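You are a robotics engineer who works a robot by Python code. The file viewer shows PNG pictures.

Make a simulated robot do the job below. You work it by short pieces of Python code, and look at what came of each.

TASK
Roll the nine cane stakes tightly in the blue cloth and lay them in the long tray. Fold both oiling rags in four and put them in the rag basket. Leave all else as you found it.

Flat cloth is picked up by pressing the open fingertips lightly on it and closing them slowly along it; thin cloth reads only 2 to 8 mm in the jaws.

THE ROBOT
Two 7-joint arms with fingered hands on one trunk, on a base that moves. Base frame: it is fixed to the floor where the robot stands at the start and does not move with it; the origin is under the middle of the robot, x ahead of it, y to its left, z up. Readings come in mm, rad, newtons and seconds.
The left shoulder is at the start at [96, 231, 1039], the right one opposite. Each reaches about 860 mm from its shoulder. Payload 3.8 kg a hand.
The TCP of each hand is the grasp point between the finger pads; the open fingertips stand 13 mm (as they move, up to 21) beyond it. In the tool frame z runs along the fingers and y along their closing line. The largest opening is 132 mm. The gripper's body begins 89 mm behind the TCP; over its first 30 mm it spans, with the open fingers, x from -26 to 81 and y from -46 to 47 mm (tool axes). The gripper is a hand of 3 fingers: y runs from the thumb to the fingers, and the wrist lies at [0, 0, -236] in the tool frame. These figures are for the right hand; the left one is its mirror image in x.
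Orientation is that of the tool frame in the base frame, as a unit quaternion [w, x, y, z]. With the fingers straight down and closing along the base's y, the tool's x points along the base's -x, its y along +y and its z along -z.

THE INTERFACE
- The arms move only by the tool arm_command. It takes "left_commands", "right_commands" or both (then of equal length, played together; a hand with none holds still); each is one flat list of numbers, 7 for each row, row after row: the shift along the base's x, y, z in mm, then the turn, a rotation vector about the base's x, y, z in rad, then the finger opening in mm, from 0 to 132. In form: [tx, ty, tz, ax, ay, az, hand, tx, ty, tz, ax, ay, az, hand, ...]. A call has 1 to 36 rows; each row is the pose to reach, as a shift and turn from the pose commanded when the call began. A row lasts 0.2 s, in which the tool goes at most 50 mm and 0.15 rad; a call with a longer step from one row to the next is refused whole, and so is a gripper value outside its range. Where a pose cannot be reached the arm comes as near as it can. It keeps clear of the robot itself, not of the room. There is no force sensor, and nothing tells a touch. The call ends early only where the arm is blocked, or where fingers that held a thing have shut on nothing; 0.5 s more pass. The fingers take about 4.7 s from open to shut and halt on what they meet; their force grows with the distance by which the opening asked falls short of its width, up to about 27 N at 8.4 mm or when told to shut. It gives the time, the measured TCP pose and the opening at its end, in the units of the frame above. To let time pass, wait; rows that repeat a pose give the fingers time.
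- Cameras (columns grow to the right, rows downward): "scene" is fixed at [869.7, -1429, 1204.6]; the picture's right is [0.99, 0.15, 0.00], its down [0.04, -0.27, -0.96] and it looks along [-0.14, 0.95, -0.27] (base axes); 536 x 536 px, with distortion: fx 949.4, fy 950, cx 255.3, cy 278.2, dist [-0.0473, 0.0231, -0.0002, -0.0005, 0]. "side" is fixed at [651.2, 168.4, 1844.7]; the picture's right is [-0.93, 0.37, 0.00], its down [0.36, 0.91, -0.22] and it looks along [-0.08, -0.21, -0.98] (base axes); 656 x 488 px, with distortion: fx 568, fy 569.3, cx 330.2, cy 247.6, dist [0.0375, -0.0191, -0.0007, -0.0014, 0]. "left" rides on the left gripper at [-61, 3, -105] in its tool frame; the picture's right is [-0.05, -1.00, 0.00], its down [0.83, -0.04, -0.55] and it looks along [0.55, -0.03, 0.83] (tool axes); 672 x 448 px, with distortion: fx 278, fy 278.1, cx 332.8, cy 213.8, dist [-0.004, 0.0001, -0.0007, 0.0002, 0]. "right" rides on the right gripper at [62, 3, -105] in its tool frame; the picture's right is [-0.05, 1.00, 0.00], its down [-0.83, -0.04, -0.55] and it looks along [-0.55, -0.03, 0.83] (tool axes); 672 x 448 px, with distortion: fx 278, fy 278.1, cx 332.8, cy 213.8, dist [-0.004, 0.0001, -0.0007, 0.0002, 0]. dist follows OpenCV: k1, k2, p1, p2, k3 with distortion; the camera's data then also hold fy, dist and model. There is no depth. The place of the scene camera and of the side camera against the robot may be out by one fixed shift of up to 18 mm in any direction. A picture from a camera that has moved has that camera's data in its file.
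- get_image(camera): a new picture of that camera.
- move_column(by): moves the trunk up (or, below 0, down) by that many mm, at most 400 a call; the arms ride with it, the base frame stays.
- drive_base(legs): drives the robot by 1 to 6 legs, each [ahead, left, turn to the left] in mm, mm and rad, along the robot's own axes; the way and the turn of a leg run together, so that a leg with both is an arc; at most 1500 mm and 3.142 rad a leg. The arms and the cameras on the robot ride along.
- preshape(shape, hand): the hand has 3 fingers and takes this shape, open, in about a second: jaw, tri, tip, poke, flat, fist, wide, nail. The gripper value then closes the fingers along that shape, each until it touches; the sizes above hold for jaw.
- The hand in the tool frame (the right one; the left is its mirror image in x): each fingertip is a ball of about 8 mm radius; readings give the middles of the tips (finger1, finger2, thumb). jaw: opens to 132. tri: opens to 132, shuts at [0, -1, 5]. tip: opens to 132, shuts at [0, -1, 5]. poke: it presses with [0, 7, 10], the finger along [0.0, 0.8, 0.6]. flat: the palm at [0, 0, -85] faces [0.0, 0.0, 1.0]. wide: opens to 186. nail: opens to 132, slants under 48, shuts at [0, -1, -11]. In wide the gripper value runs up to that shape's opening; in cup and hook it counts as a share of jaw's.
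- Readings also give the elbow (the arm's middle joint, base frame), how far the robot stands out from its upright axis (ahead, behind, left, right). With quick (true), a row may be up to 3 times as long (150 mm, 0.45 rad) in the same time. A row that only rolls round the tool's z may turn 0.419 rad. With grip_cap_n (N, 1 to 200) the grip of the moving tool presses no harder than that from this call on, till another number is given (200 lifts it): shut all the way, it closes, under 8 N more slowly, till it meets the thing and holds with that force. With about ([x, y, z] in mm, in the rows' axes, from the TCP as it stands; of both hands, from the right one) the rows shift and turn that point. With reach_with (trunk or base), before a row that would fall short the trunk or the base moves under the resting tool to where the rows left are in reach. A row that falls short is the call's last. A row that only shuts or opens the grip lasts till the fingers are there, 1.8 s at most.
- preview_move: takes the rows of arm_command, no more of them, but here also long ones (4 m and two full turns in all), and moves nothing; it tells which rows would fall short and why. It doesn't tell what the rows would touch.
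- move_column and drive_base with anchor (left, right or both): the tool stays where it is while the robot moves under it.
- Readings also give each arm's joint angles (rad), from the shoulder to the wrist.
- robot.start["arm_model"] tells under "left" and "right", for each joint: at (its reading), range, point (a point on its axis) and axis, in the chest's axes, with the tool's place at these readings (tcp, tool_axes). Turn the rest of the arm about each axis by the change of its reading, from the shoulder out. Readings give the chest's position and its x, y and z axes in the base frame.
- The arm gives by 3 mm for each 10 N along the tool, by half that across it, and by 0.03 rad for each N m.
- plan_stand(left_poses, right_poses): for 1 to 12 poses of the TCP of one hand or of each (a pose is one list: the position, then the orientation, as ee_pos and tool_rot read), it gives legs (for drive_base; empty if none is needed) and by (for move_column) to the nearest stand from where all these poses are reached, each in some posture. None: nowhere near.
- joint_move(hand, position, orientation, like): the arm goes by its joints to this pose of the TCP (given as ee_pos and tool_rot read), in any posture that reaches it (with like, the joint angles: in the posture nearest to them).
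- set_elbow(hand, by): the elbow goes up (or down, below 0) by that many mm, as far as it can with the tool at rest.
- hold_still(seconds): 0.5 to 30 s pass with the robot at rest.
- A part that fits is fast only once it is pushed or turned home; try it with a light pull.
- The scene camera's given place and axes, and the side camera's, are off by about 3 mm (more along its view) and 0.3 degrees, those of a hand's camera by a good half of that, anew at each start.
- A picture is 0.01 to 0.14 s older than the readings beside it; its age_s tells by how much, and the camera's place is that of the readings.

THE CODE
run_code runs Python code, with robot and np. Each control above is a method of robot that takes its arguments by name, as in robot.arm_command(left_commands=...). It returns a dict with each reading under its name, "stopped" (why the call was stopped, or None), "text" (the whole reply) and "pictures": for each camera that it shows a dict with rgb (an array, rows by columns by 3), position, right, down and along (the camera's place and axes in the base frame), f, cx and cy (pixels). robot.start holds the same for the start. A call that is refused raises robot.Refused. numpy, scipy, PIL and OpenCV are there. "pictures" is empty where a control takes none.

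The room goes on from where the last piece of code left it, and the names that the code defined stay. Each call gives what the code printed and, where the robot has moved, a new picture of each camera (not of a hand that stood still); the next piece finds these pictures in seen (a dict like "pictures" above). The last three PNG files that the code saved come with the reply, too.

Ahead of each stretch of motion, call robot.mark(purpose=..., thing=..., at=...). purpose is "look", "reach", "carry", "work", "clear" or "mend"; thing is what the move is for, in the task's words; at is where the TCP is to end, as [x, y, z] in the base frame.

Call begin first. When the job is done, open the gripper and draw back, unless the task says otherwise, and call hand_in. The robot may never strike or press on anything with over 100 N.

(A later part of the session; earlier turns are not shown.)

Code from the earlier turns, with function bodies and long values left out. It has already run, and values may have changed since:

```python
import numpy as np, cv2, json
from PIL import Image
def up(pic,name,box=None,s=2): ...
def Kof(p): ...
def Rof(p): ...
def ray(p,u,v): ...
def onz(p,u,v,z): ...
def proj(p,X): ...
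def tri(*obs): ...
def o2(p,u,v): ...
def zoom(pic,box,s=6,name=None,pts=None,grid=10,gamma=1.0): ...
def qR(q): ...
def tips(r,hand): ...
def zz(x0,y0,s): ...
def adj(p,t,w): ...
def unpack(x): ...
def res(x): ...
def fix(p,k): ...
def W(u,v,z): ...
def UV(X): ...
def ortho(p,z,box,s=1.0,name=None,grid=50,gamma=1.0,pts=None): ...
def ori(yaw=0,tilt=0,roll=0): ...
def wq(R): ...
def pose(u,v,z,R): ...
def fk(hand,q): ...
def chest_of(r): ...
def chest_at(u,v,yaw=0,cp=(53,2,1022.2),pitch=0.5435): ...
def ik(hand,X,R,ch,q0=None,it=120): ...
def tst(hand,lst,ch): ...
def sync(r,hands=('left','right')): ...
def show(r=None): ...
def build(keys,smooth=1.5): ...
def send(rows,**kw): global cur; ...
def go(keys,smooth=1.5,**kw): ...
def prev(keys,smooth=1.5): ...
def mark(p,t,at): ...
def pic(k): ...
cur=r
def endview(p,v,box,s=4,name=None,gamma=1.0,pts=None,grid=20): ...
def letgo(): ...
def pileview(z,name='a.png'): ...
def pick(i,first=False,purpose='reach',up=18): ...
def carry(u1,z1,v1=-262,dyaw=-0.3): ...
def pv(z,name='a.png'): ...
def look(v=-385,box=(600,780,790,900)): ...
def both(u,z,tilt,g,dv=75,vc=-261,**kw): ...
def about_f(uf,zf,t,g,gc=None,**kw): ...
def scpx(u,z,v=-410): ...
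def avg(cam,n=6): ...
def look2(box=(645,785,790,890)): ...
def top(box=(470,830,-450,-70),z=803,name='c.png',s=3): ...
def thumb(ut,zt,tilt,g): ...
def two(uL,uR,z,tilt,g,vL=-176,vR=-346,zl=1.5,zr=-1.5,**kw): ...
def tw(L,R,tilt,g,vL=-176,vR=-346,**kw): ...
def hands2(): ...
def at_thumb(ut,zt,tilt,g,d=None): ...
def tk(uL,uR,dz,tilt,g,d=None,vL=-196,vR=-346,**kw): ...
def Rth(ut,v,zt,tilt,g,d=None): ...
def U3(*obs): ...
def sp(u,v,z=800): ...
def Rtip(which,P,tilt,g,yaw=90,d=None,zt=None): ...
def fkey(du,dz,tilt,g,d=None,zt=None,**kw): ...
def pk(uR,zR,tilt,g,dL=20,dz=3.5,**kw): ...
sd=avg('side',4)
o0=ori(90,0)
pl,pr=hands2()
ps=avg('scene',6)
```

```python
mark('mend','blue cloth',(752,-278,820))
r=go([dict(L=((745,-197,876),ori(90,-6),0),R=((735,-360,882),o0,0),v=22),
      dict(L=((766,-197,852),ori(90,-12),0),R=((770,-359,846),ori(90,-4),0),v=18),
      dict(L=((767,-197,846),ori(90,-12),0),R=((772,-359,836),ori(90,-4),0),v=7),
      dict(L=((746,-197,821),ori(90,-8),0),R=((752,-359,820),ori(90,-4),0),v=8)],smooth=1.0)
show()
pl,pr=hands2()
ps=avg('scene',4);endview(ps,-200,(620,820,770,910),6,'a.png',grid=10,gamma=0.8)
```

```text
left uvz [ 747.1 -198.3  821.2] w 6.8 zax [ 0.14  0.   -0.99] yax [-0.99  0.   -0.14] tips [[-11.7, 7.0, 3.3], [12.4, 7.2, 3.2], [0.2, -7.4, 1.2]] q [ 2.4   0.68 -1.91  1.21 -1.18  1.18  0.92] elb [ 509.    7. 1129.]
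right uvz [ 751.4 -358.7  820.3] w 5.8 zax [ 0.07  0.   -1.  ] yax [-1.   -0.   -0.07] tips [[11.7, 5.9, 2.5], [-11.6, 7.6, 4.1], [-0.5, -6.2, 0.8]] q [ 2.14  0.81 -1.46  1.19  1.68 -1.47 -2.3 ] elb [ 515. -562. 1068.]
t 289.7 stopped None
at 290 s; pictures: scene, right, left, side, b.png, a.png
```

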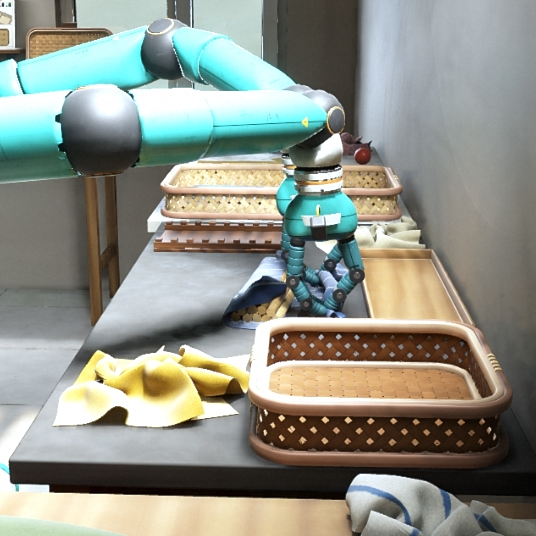

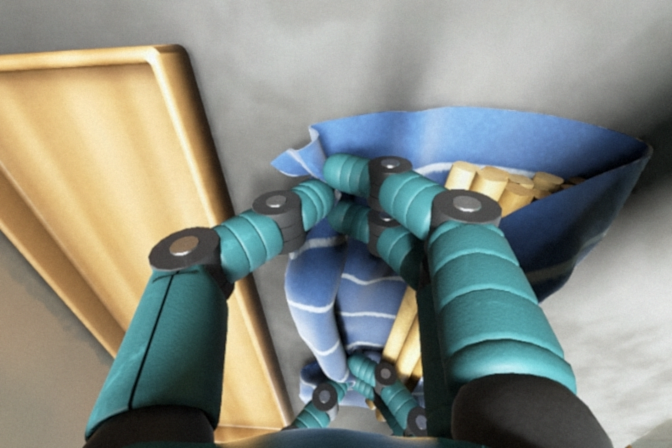

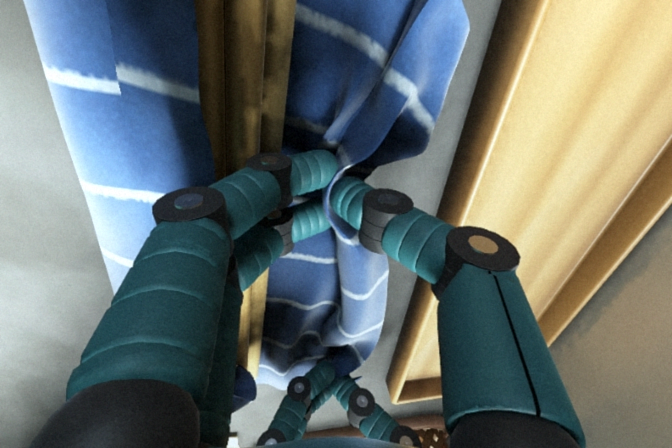

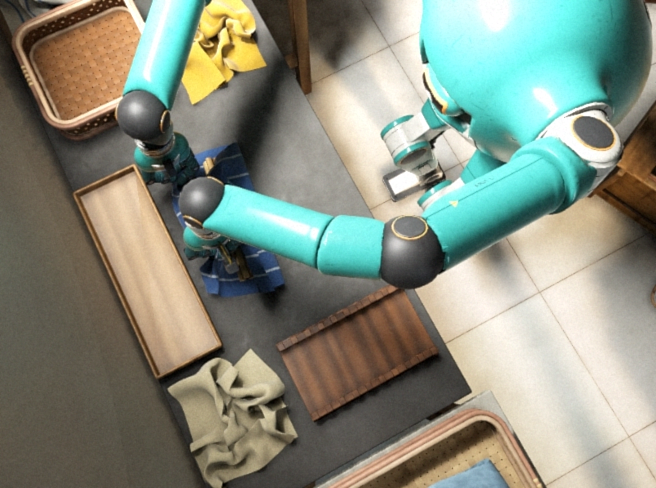

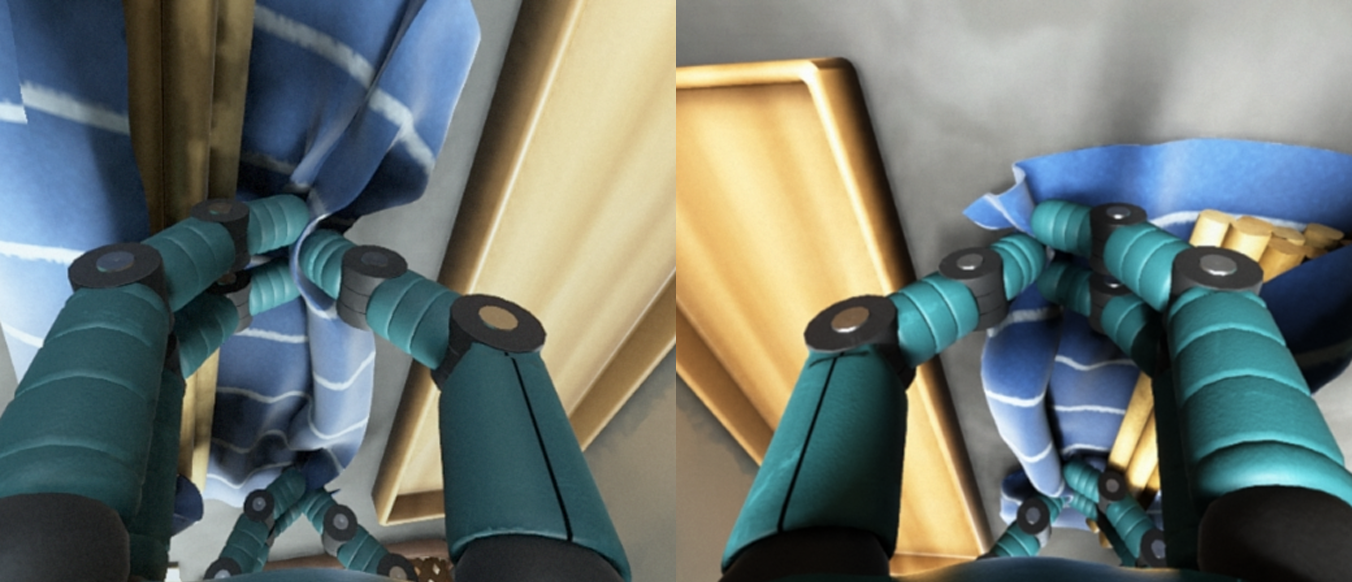

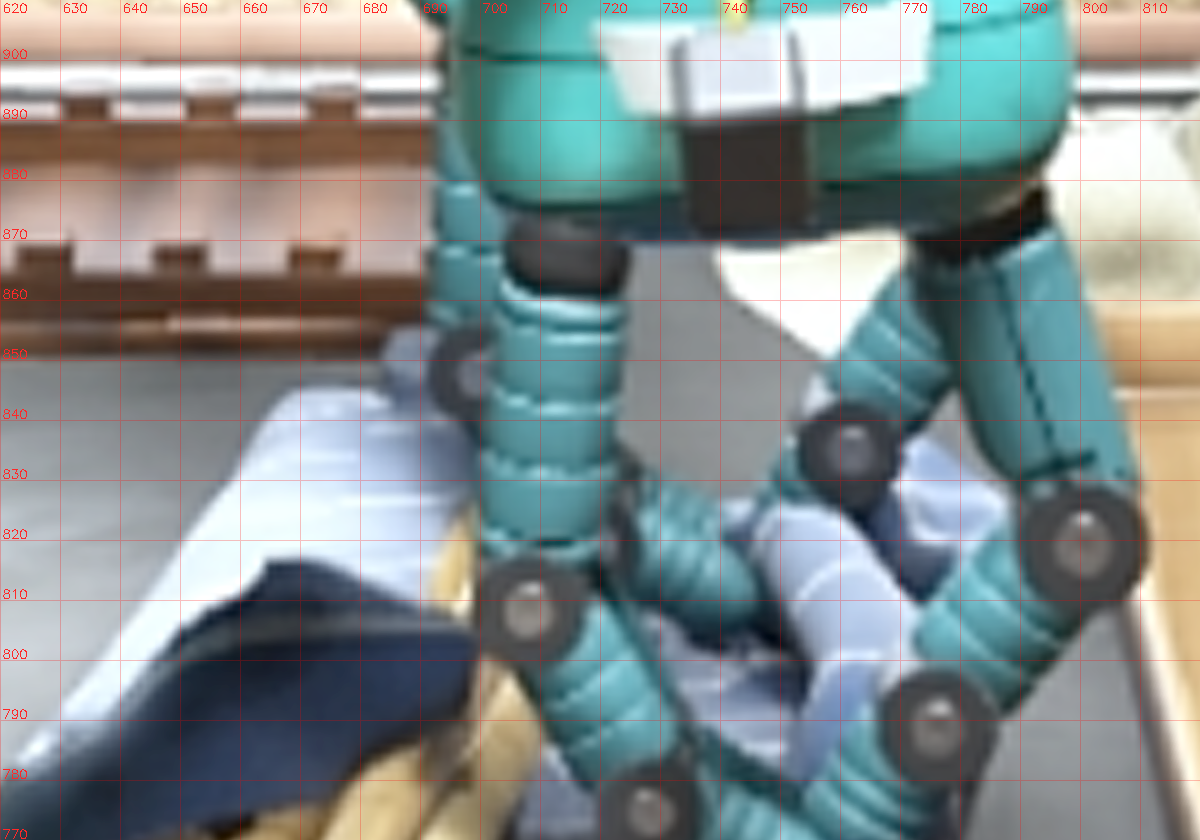

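```python
pl=avg('left',5);pr=avg('right',5);sd=avg('side',4)
Image.fromarray(np.hstack([zoom(pl,(300,0,490,390),3.2,gamma=0.6,grid=20),zoom(pr,(250,58,400,448),3.2,gamma=0.9,grid=20)])).save('b.png')
Image.fromarray(zoom(sd,(150,160,300,310),6.5,gamma=0.6,grid=10)).save('c.png')
```

```text
at 290 s; pictures: b.png, c.png
```

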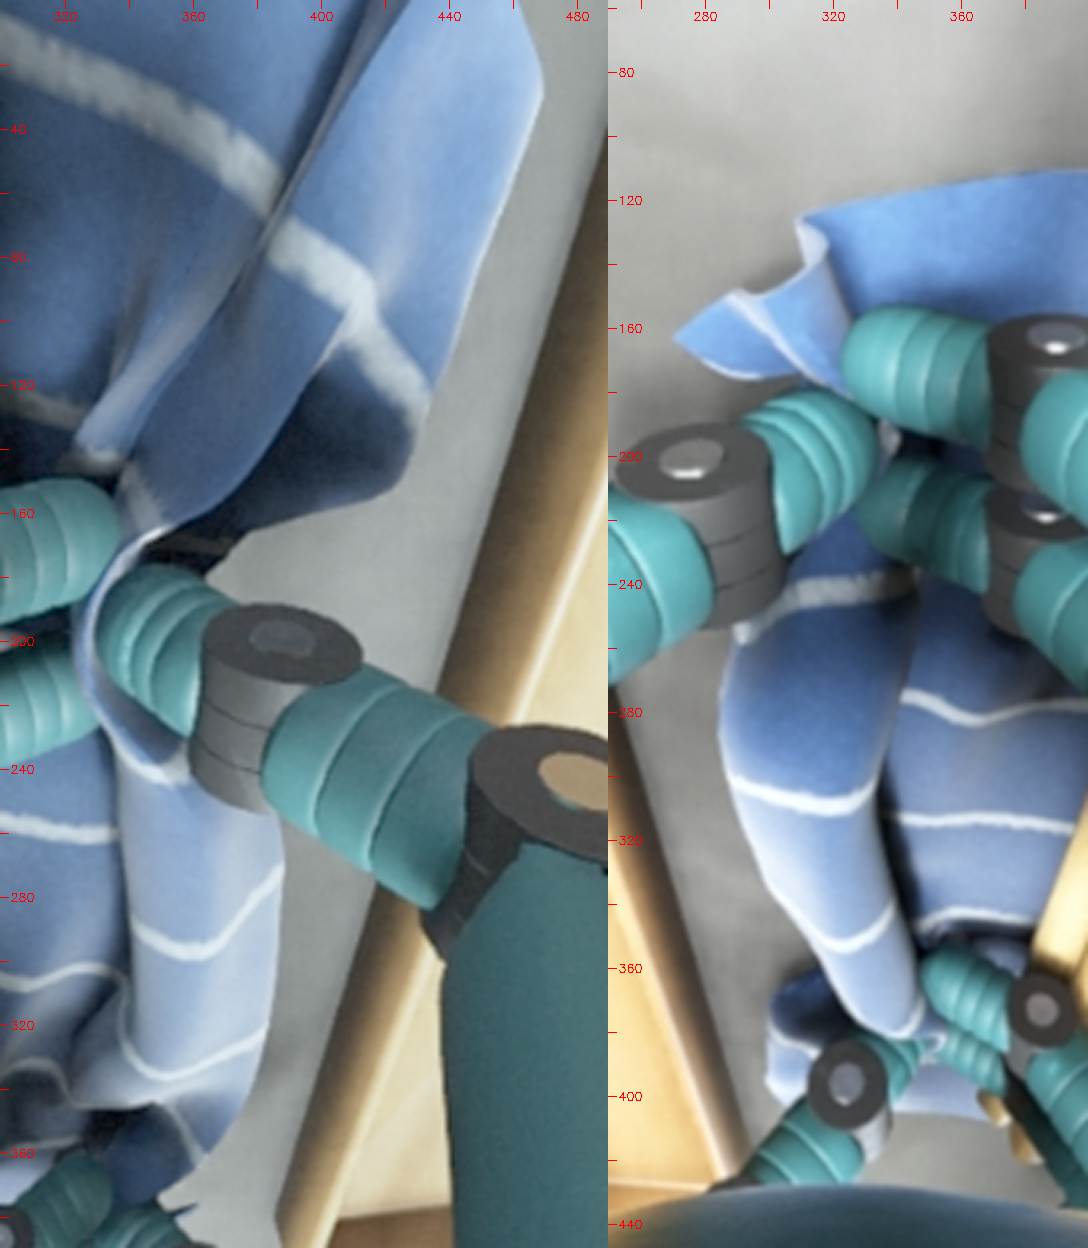

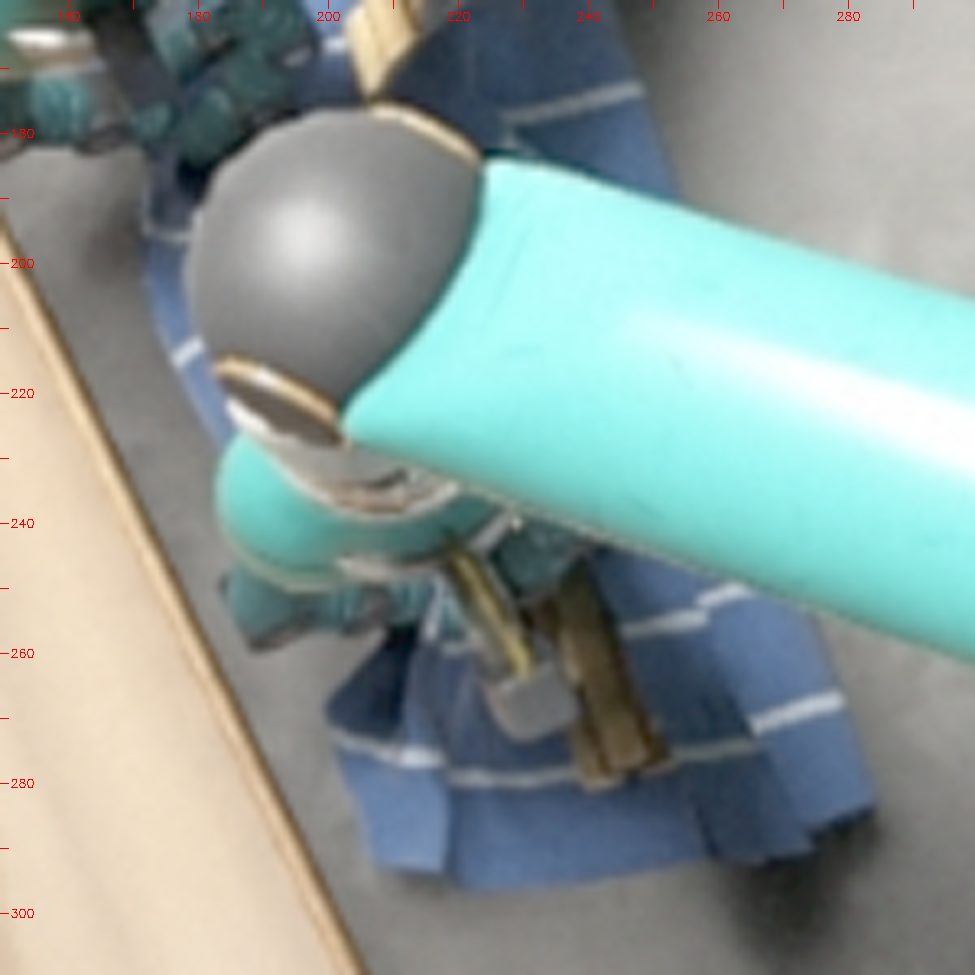

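```python
ps=avg('scene',4)
endview(ps,-368,(600,800,790,880),6,'a.png',grid=10,gamma=0.8)
ortho(sd,812,(600,820,-420,-70),3.5,'c.png',grid=20,gamma=0.7)
print(UV(onz(pl,292,40,808)),UV(onz(pl,268,200,808)),UV(onz(pr,447,178,808)),UV(onz(pr,408,300,808)))
```

```text
[ 730.02923339 -139.9502359   808.        ] [ 716.90636331 -205.15954892  808.        ] [ 698.31323279 -361.09357123  808.        ] [ 706.95312827 -275.65935582  808.        ]
at 290 s; pictures: a.png, c.png
```

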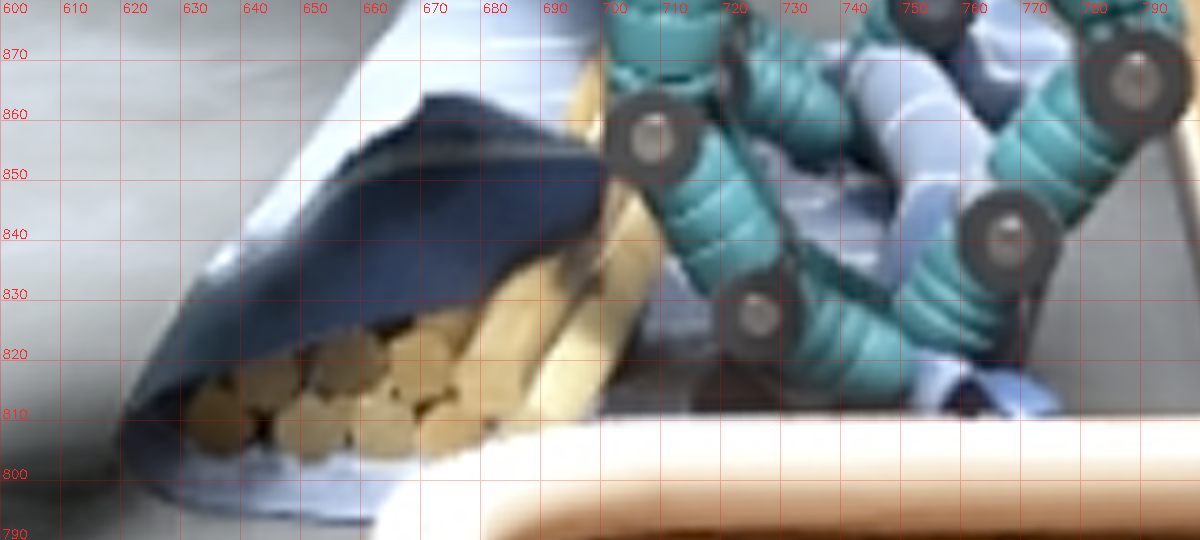

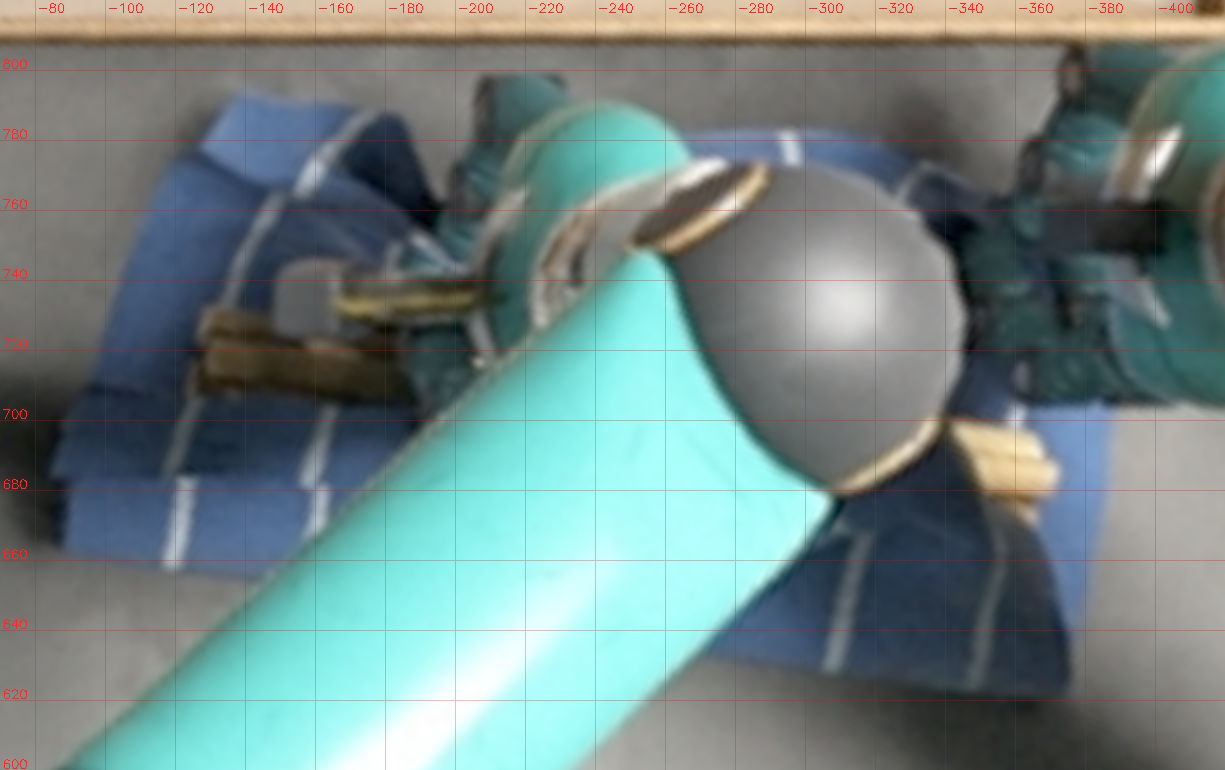

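```python
mark('work','blue cloth',(645,-278,858))
r=go([dict(L=((748,-197,860),ori(90,-4),0),R=((750,-359,868),o0,0),v=22),
      dict(L=((720,-197,885),ori(87,0),0),R=((705,-359,904),ori(87,0),0),v=20),
      dict(L=((688,-194,881),ori(84,-4),0),R=((664,-355,897),ori(84,-4),0),v=18),
      dict(L=((662,-191,862),ori(83,-10),0),R=((640,-352,878),ori(83,-8),0),v=12),
      dict(L=((654,-190,848),ori(83,-12),0),R=((632,-351,868),ori(83,-10),0),v=8)])
show()
pl,pr=hands2()
ps=avg('scene',4);endview(ps,-368,(580,780,790,930),6,'a.png',grid=10,gamma=0.9)
```

```text
left uvz [ 654.6 -190.6  848.3] w 6.8 zax [ 0.21  0.   -0.98] yax [-0.97  0.12 -0.2 ] tips [[-11.7, 7.0, 3.3], [12.4, 7.2, 3.2], [0.2, -7.4, 1.2]] q [ 2.56  0.88 -1.93  1.75 -1.33  1.11  1.16] elb [ 478.   60. 1182.]
right uvz [ 631.2 -350.9  867.7] w 5.8 zax [ 0.17  0.   -0.99] yax [-0.98  0.12 -0.17] tips [[11.7, 5.9, 2.5], [-11.6, 7.6, 4.1], [-0.5, -6.2, 0.8]] q [ 2.23  1.06 -1.44  1.87  1.65 -1.46 -1.72] elb [ 481. -630. 1111.]
t 293.0 stopped None
at 293 s; pictures: scene, right, left, side, b.png, a.png
```

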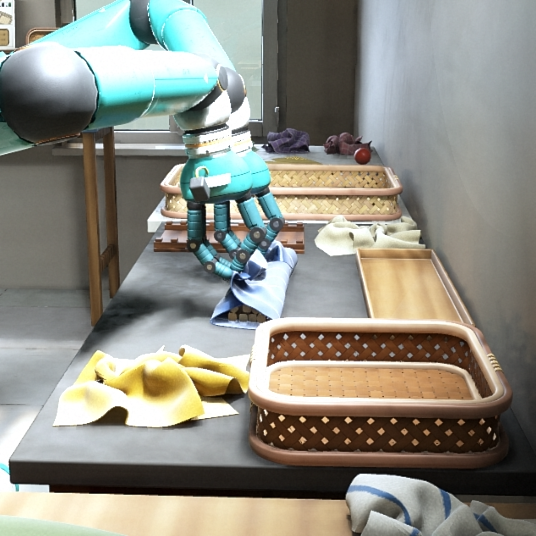

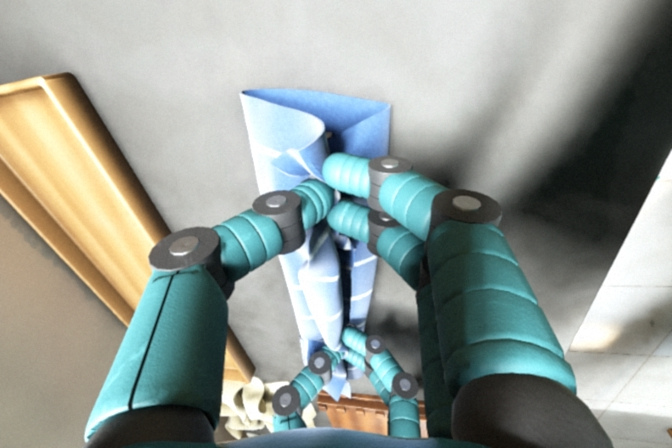

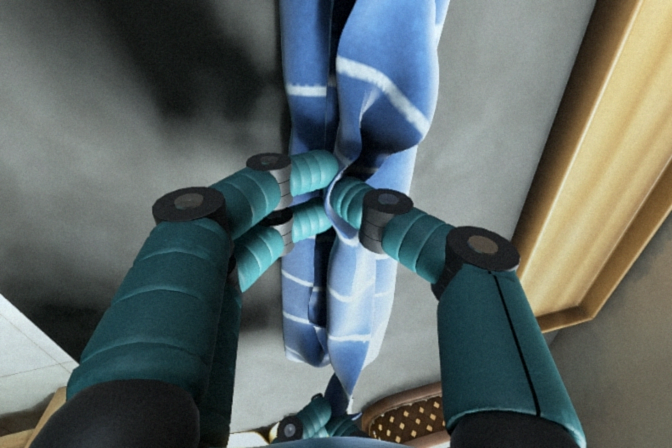

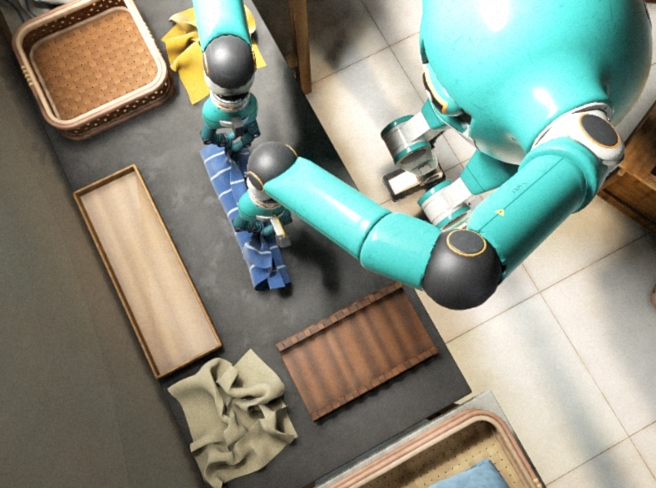

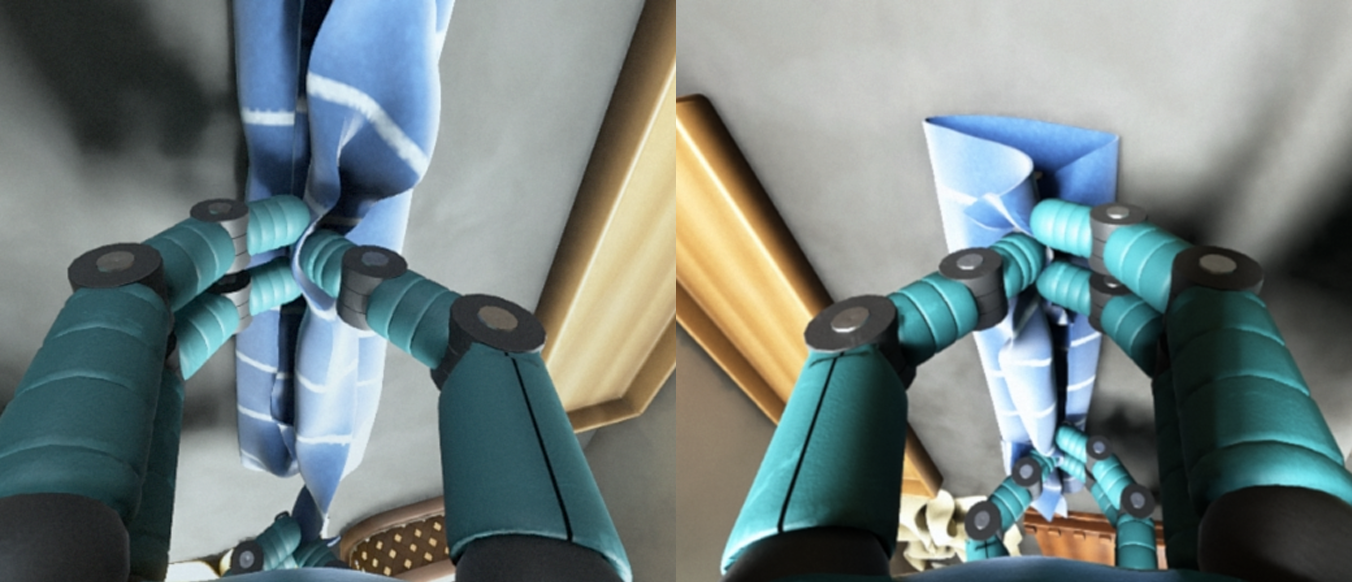

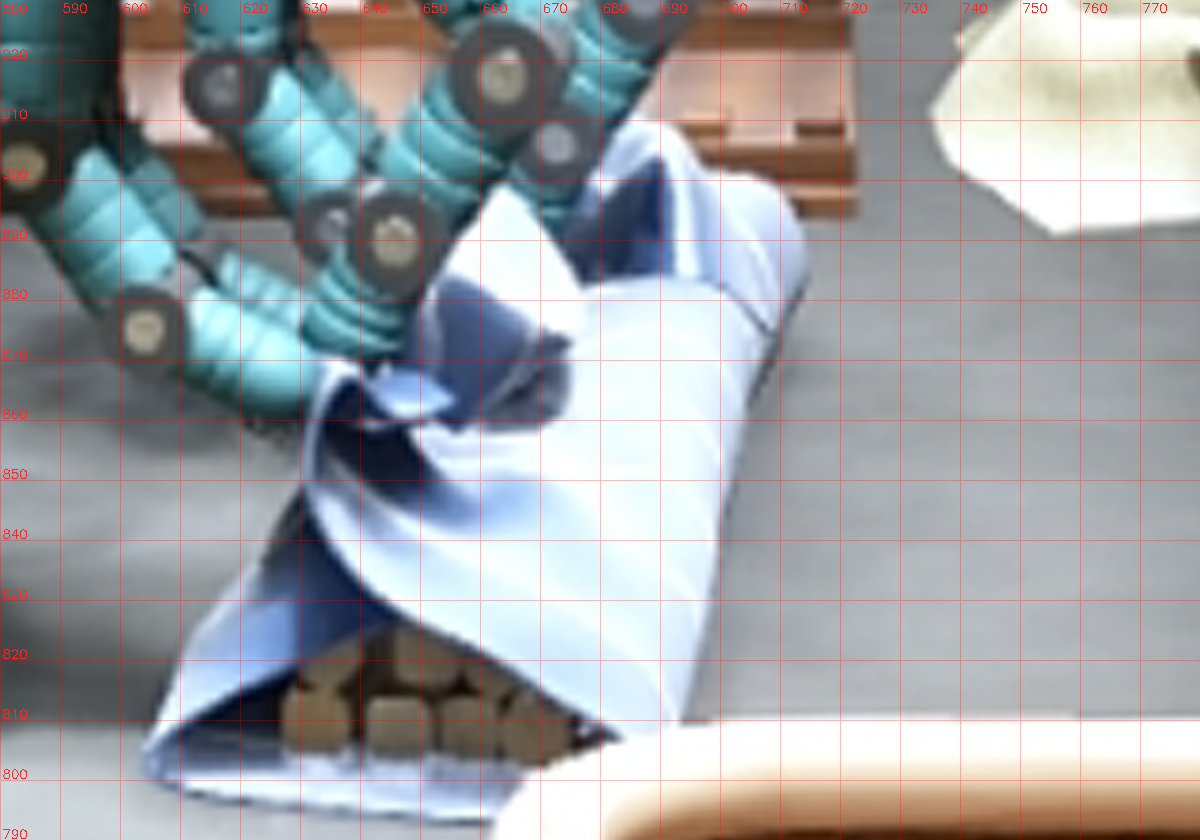

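```python
mark('clear','blue cloth',(672,-190,885))
r=go([dict(L=((648,-190,846),ori(83,-12),20),n=3.6),dict(L=((650,-190,872),ori(83,-8),28),v=16),dict(L=((672,-190,888),ori(83,0),34),v=16)])
show()
pl,pr=hands2()
top((580,760,-420,-70),825,s=3.5)
ps=avg('scene',4);endview(ps,-368,(580,780,790,930),6,'a.png',grid=10,gamma=1.3)
```

```text
left uvz [ 671.4 -191.2  888.1] w 33.1 zax [-0.  0. -1.] yax [-0.99  0.12  0.  ] tips [[-11.6, 25.2, 5.3], [11.7, 24.9, 4.8], [0.4, -25.7, 3.6]] q [ 2.51  0.81 -1.83  1.41 -1.06  1.37  0.86] elb [ 488.   40. 1170.]
right uvz [ 631.2 -350.8  867.8] w 5.8 zax [ 0.17  0.   -0.99] yax [-0.98  0.12 -0.17] tips [[11.7, 5.9, 2.5], [-11.6, 7.6, 4.1], [-0.5, -6.2, 0.8]] q [ 2.23  1.06 -1.44  1.87  1.65 -1.46 -1.72] elb [ 481. -630. 1111.]
t 295.4 stopped None
at 295 s; pictures: scene, left, side, b.png, c.png, a.png
```

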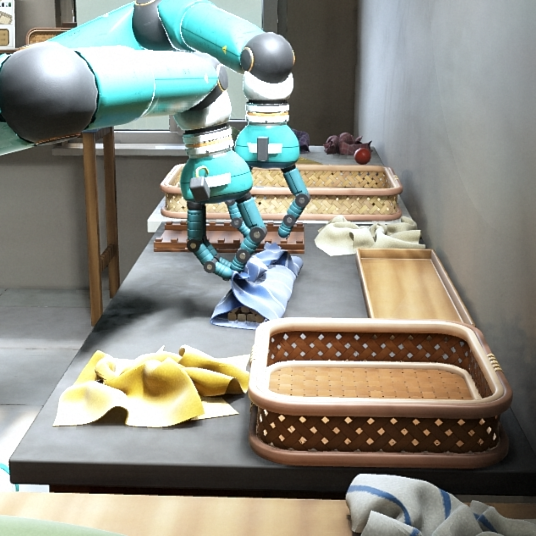

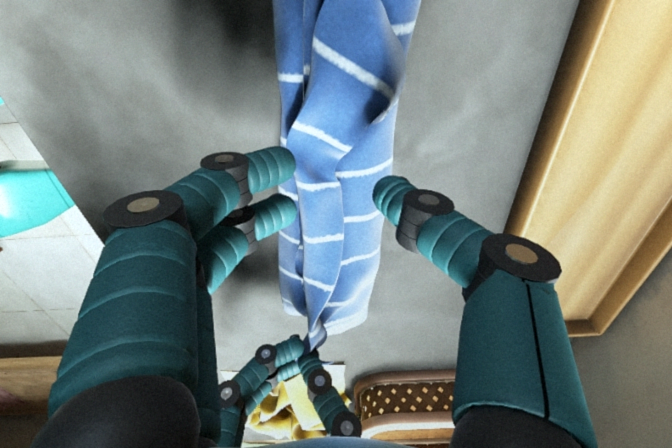

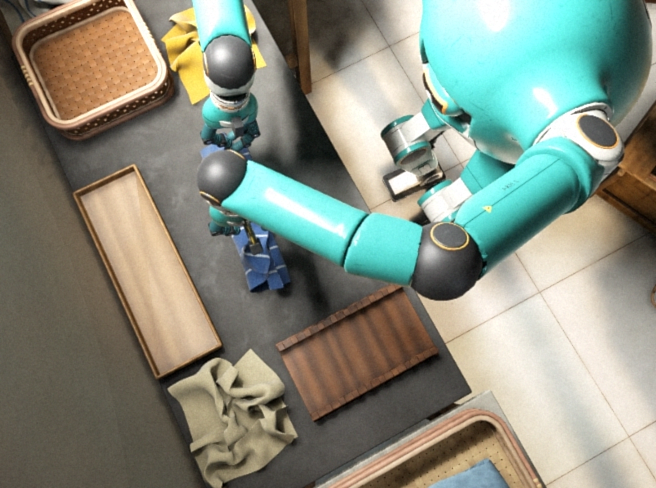

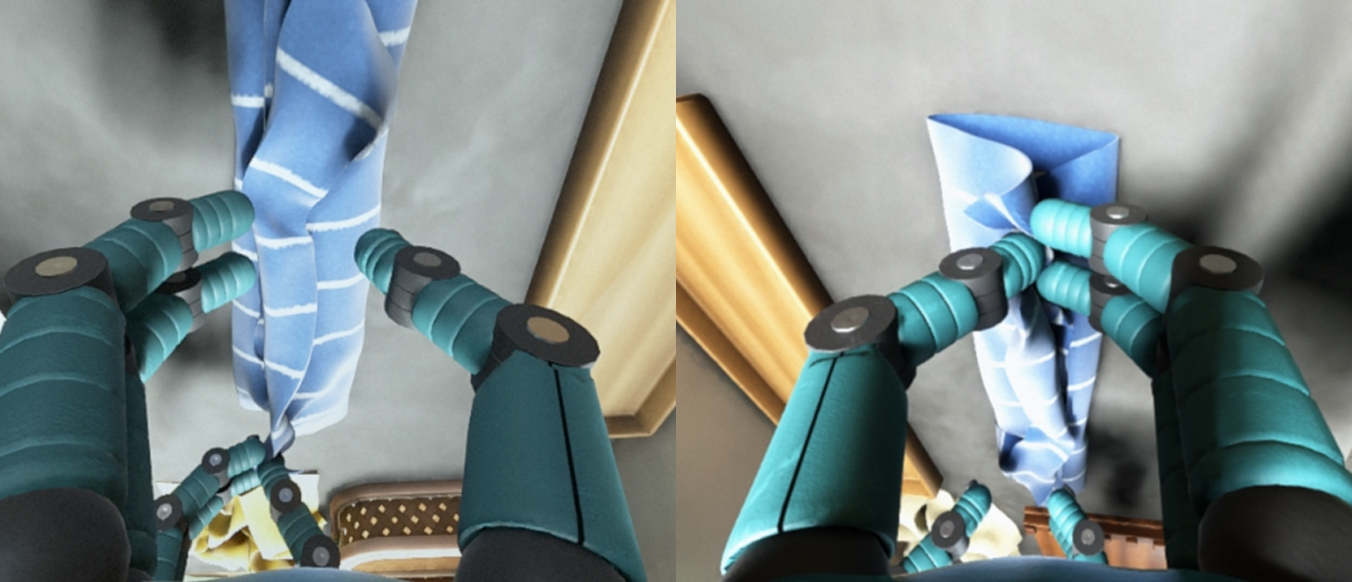

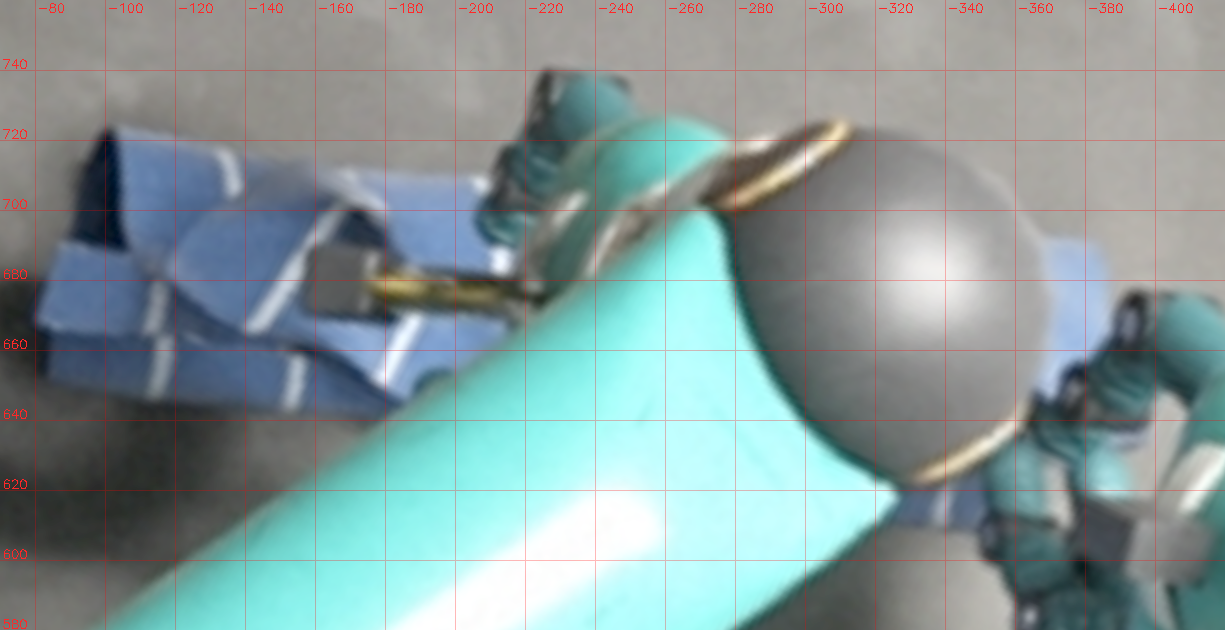

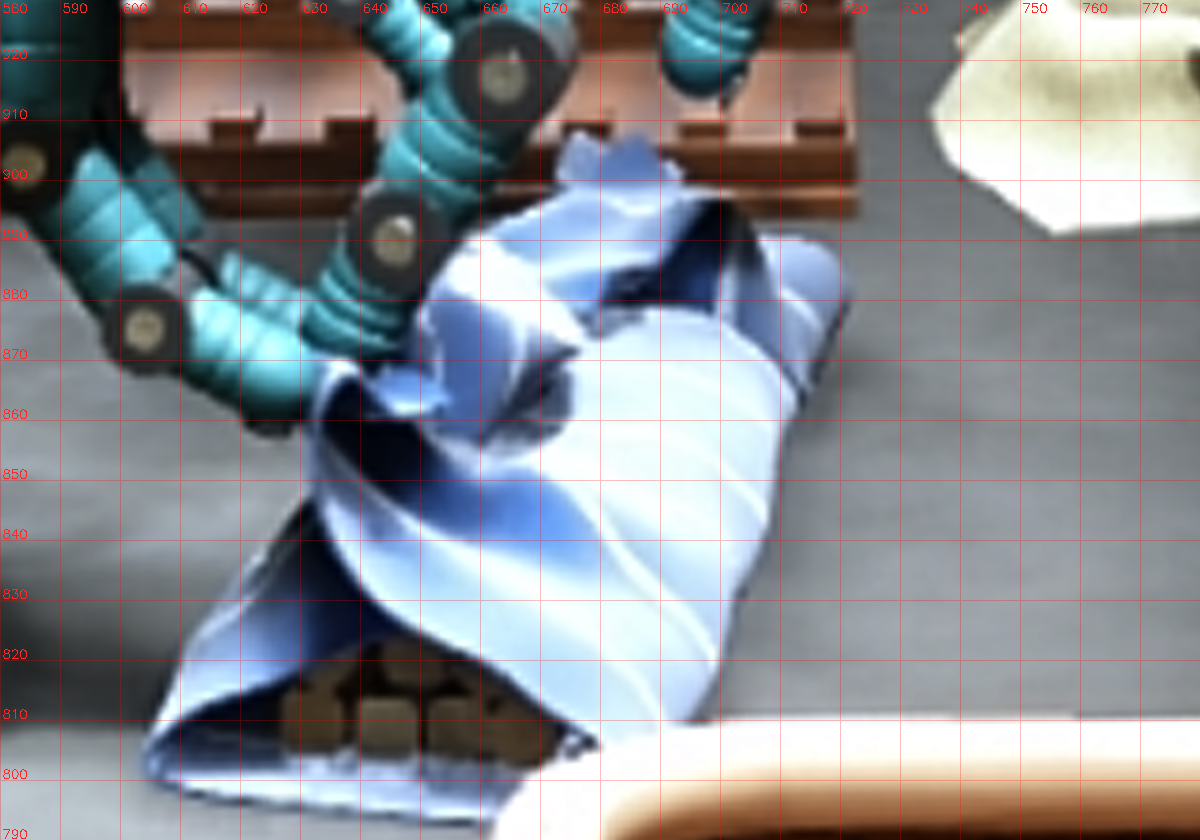

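```python
pl=avg('left',6);pr=avg('right',5);sd=avg('side',6);ps=avg('scene',8)
Image.fromarray(np.hstack([zoom(pl,(255,0,430,360),3.5,gamma=1.1,grid=20),zoom(pr,(270,220,390,400),7,gamma=2.2,grid=20)])).save('b.png')
Image.fromarray(zoom(sd,(225,215,305,300),11,gamma=0.6,grid=10)).save('c.png')
Image.fromarray(zoom(ps,(220,235,310,330),11,gamma=1.8,grid=10)).save('a.png')
```

```text
at 295 s; pictures: b.png, c.png, a.png
```

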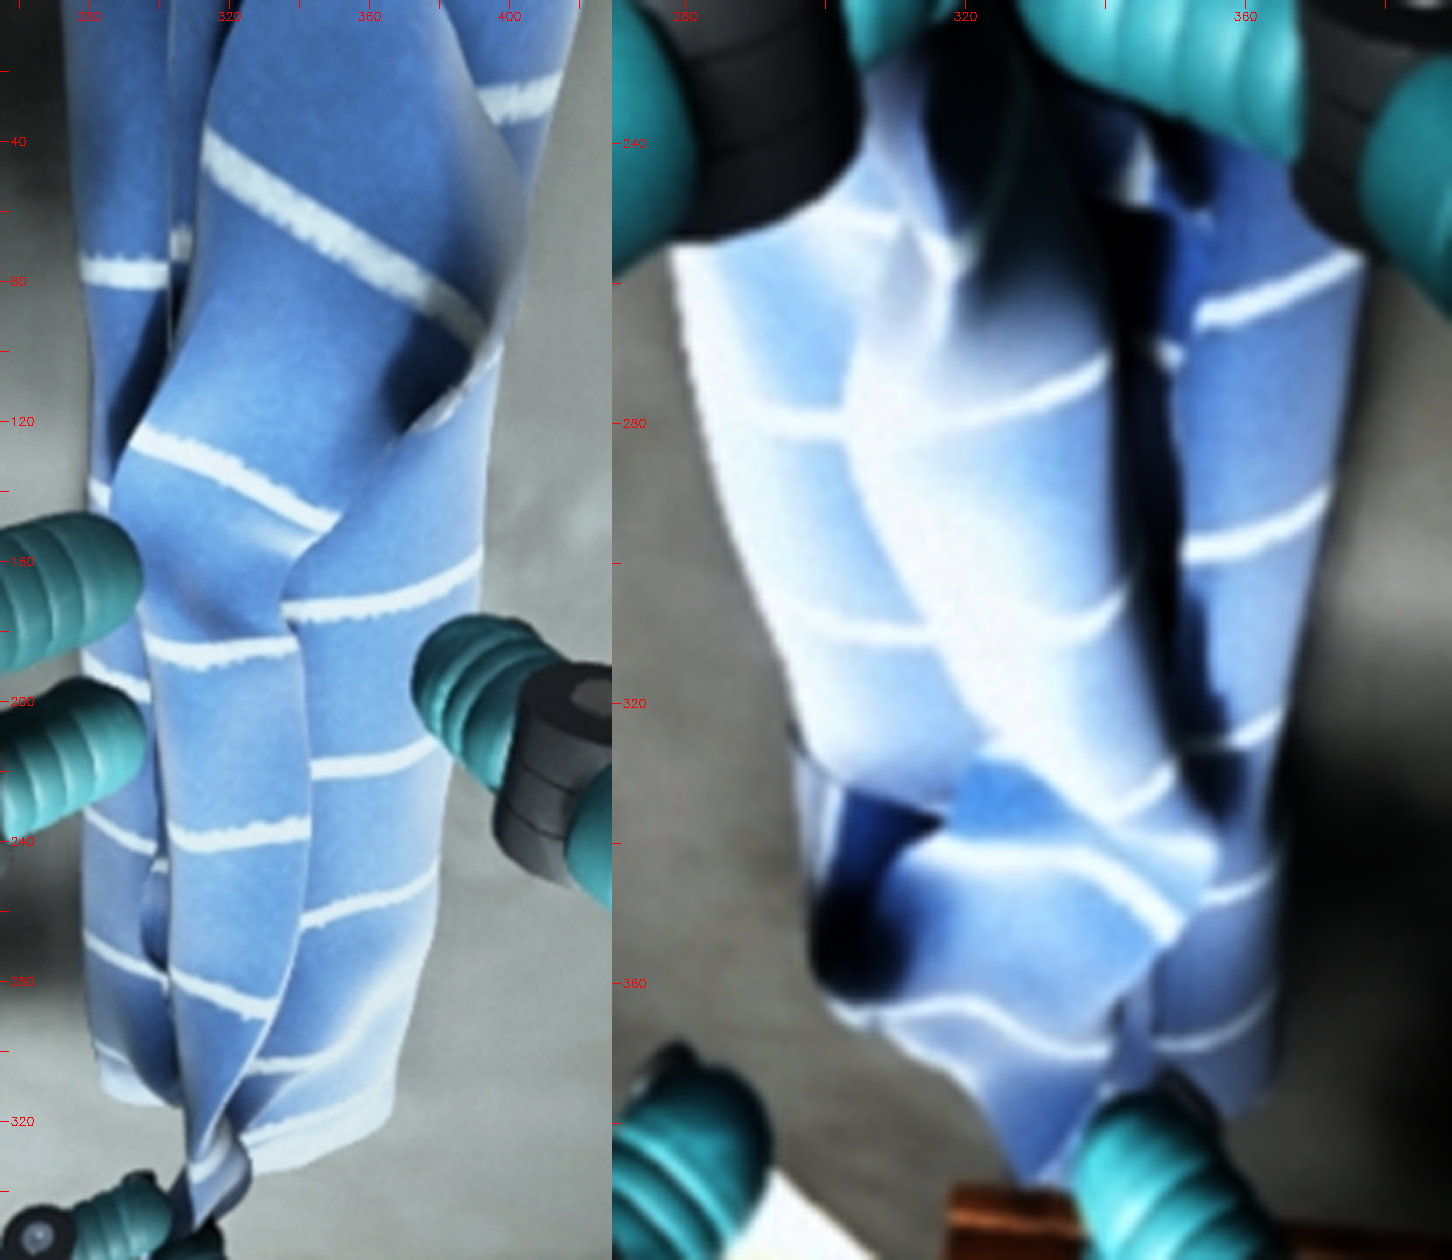

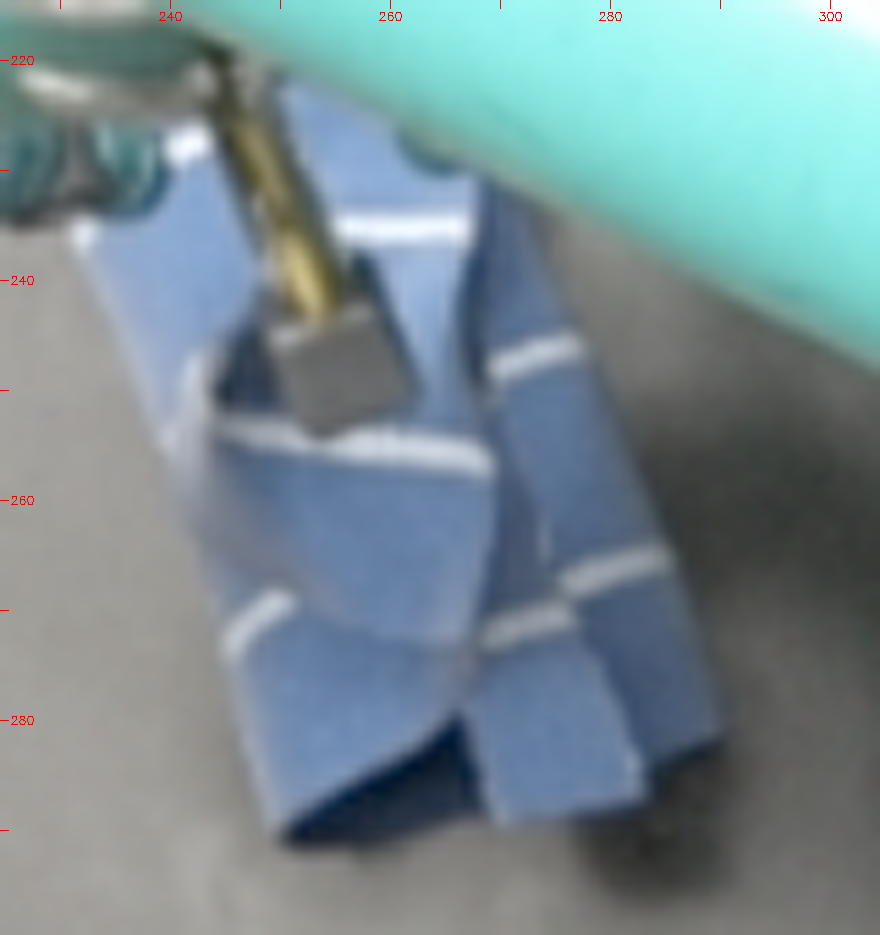

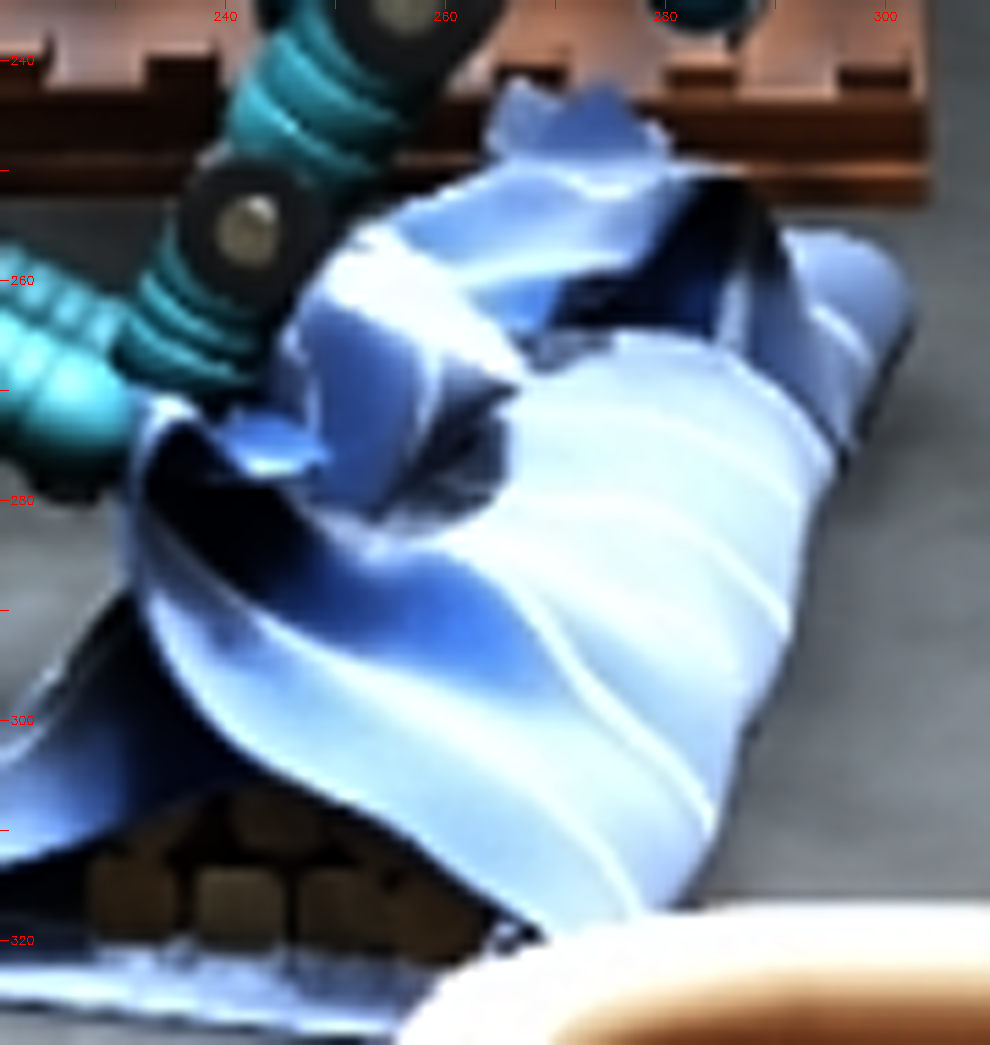

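```python
print('s2 end',U3((pl,350,149),(pr,312,341)),U3((pl,350,149),(ps,277,258)))
print('s3 end',U3((pl,339,184),(pr,325,324)))
print('s4 end',U3((pl,343,235),(pr,314,309)))
print('s5 end',U3((pl,333,289),(pr,303,281)))
print('s1 end',U3((pl,393,97),(sd,243,253)))
print('s2 crest',U3((pl,293,124),(pr,350,352)),U3((pl,293,124),(sd,267.5,235.5)))
print('s3 crest',U3((pl,297,184),(pr,350,329)))
print('s4 crest',U3((pl,303,237),(pr,343,304)))
print('main s3 far',U3((pl,391,160),(pr,301,330)))
print('main s4 far',U3((pl,378,213),(pr,293,305)))
print('near s2',U3((pl,280,140),(pr,364,344)),'near s3',U3((pl,279,190),(pr,365,321)),'near s4',U3((pl,279,232),(pr,372,290)))
endview(ps,-180,(620,740,790,880),9,'a.png',grid=10,gamma=1.6)
print(np.array([UV(t) for t in tips(cur,'right')]).round(1))
```

```text
s2 end (array([ 680.9, -186.1,  841.6]), [0.5, 0.5]) (array([ 683.1, -186.7,  839.2]), [2.7, 2.7])
s3 end (array([ 669.5, -208.3,  838.3]), [3.5, 3.5])
s4 end (array([ 670. , -241.1,  847.6]), [3.5, 3.5])
s5 end (array([ 663.1, -282.9,  857.1]), [0.8, 0.8])
s1 end (array([ 702. , -159.7,  853.3]), [2.4, 2.4])
s2 crest (array([ 649.8, -170.1,  840.2]), [0.3, 0.3]) (array([ 650.5, -171.1,  843.7]), [1.8, 1.8])
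s3 crest (array([ 645.8, -206.3,  840.1]), [1.2, 1.2])
s4 crest (array([ 645.1, -244.3,  844.4]), [1.0, 1.0])
main s3 far (array([ 698.1, -193.8,  837.3]), [6.6, 6.6])
main s4 far (array([ 693.2, -231. ,  838. ]), [4.3, 4.3])
near s2 (array([ 638.4, -179.2,  836.4]), [2.2, 2.2]) near s3 (array([ 633. , -212.1,  835.8]), [1.1, 1.1]) near s4 (array([ 625.2, -247.4,  833.1]), [2.0, 2.0])
[[ 624.5 -361.7  864.1]
 [ 625.8 -338.3  862.7]
 [ 637.5 -351.   868.1]]
at 295 s; pictures: a.png
```

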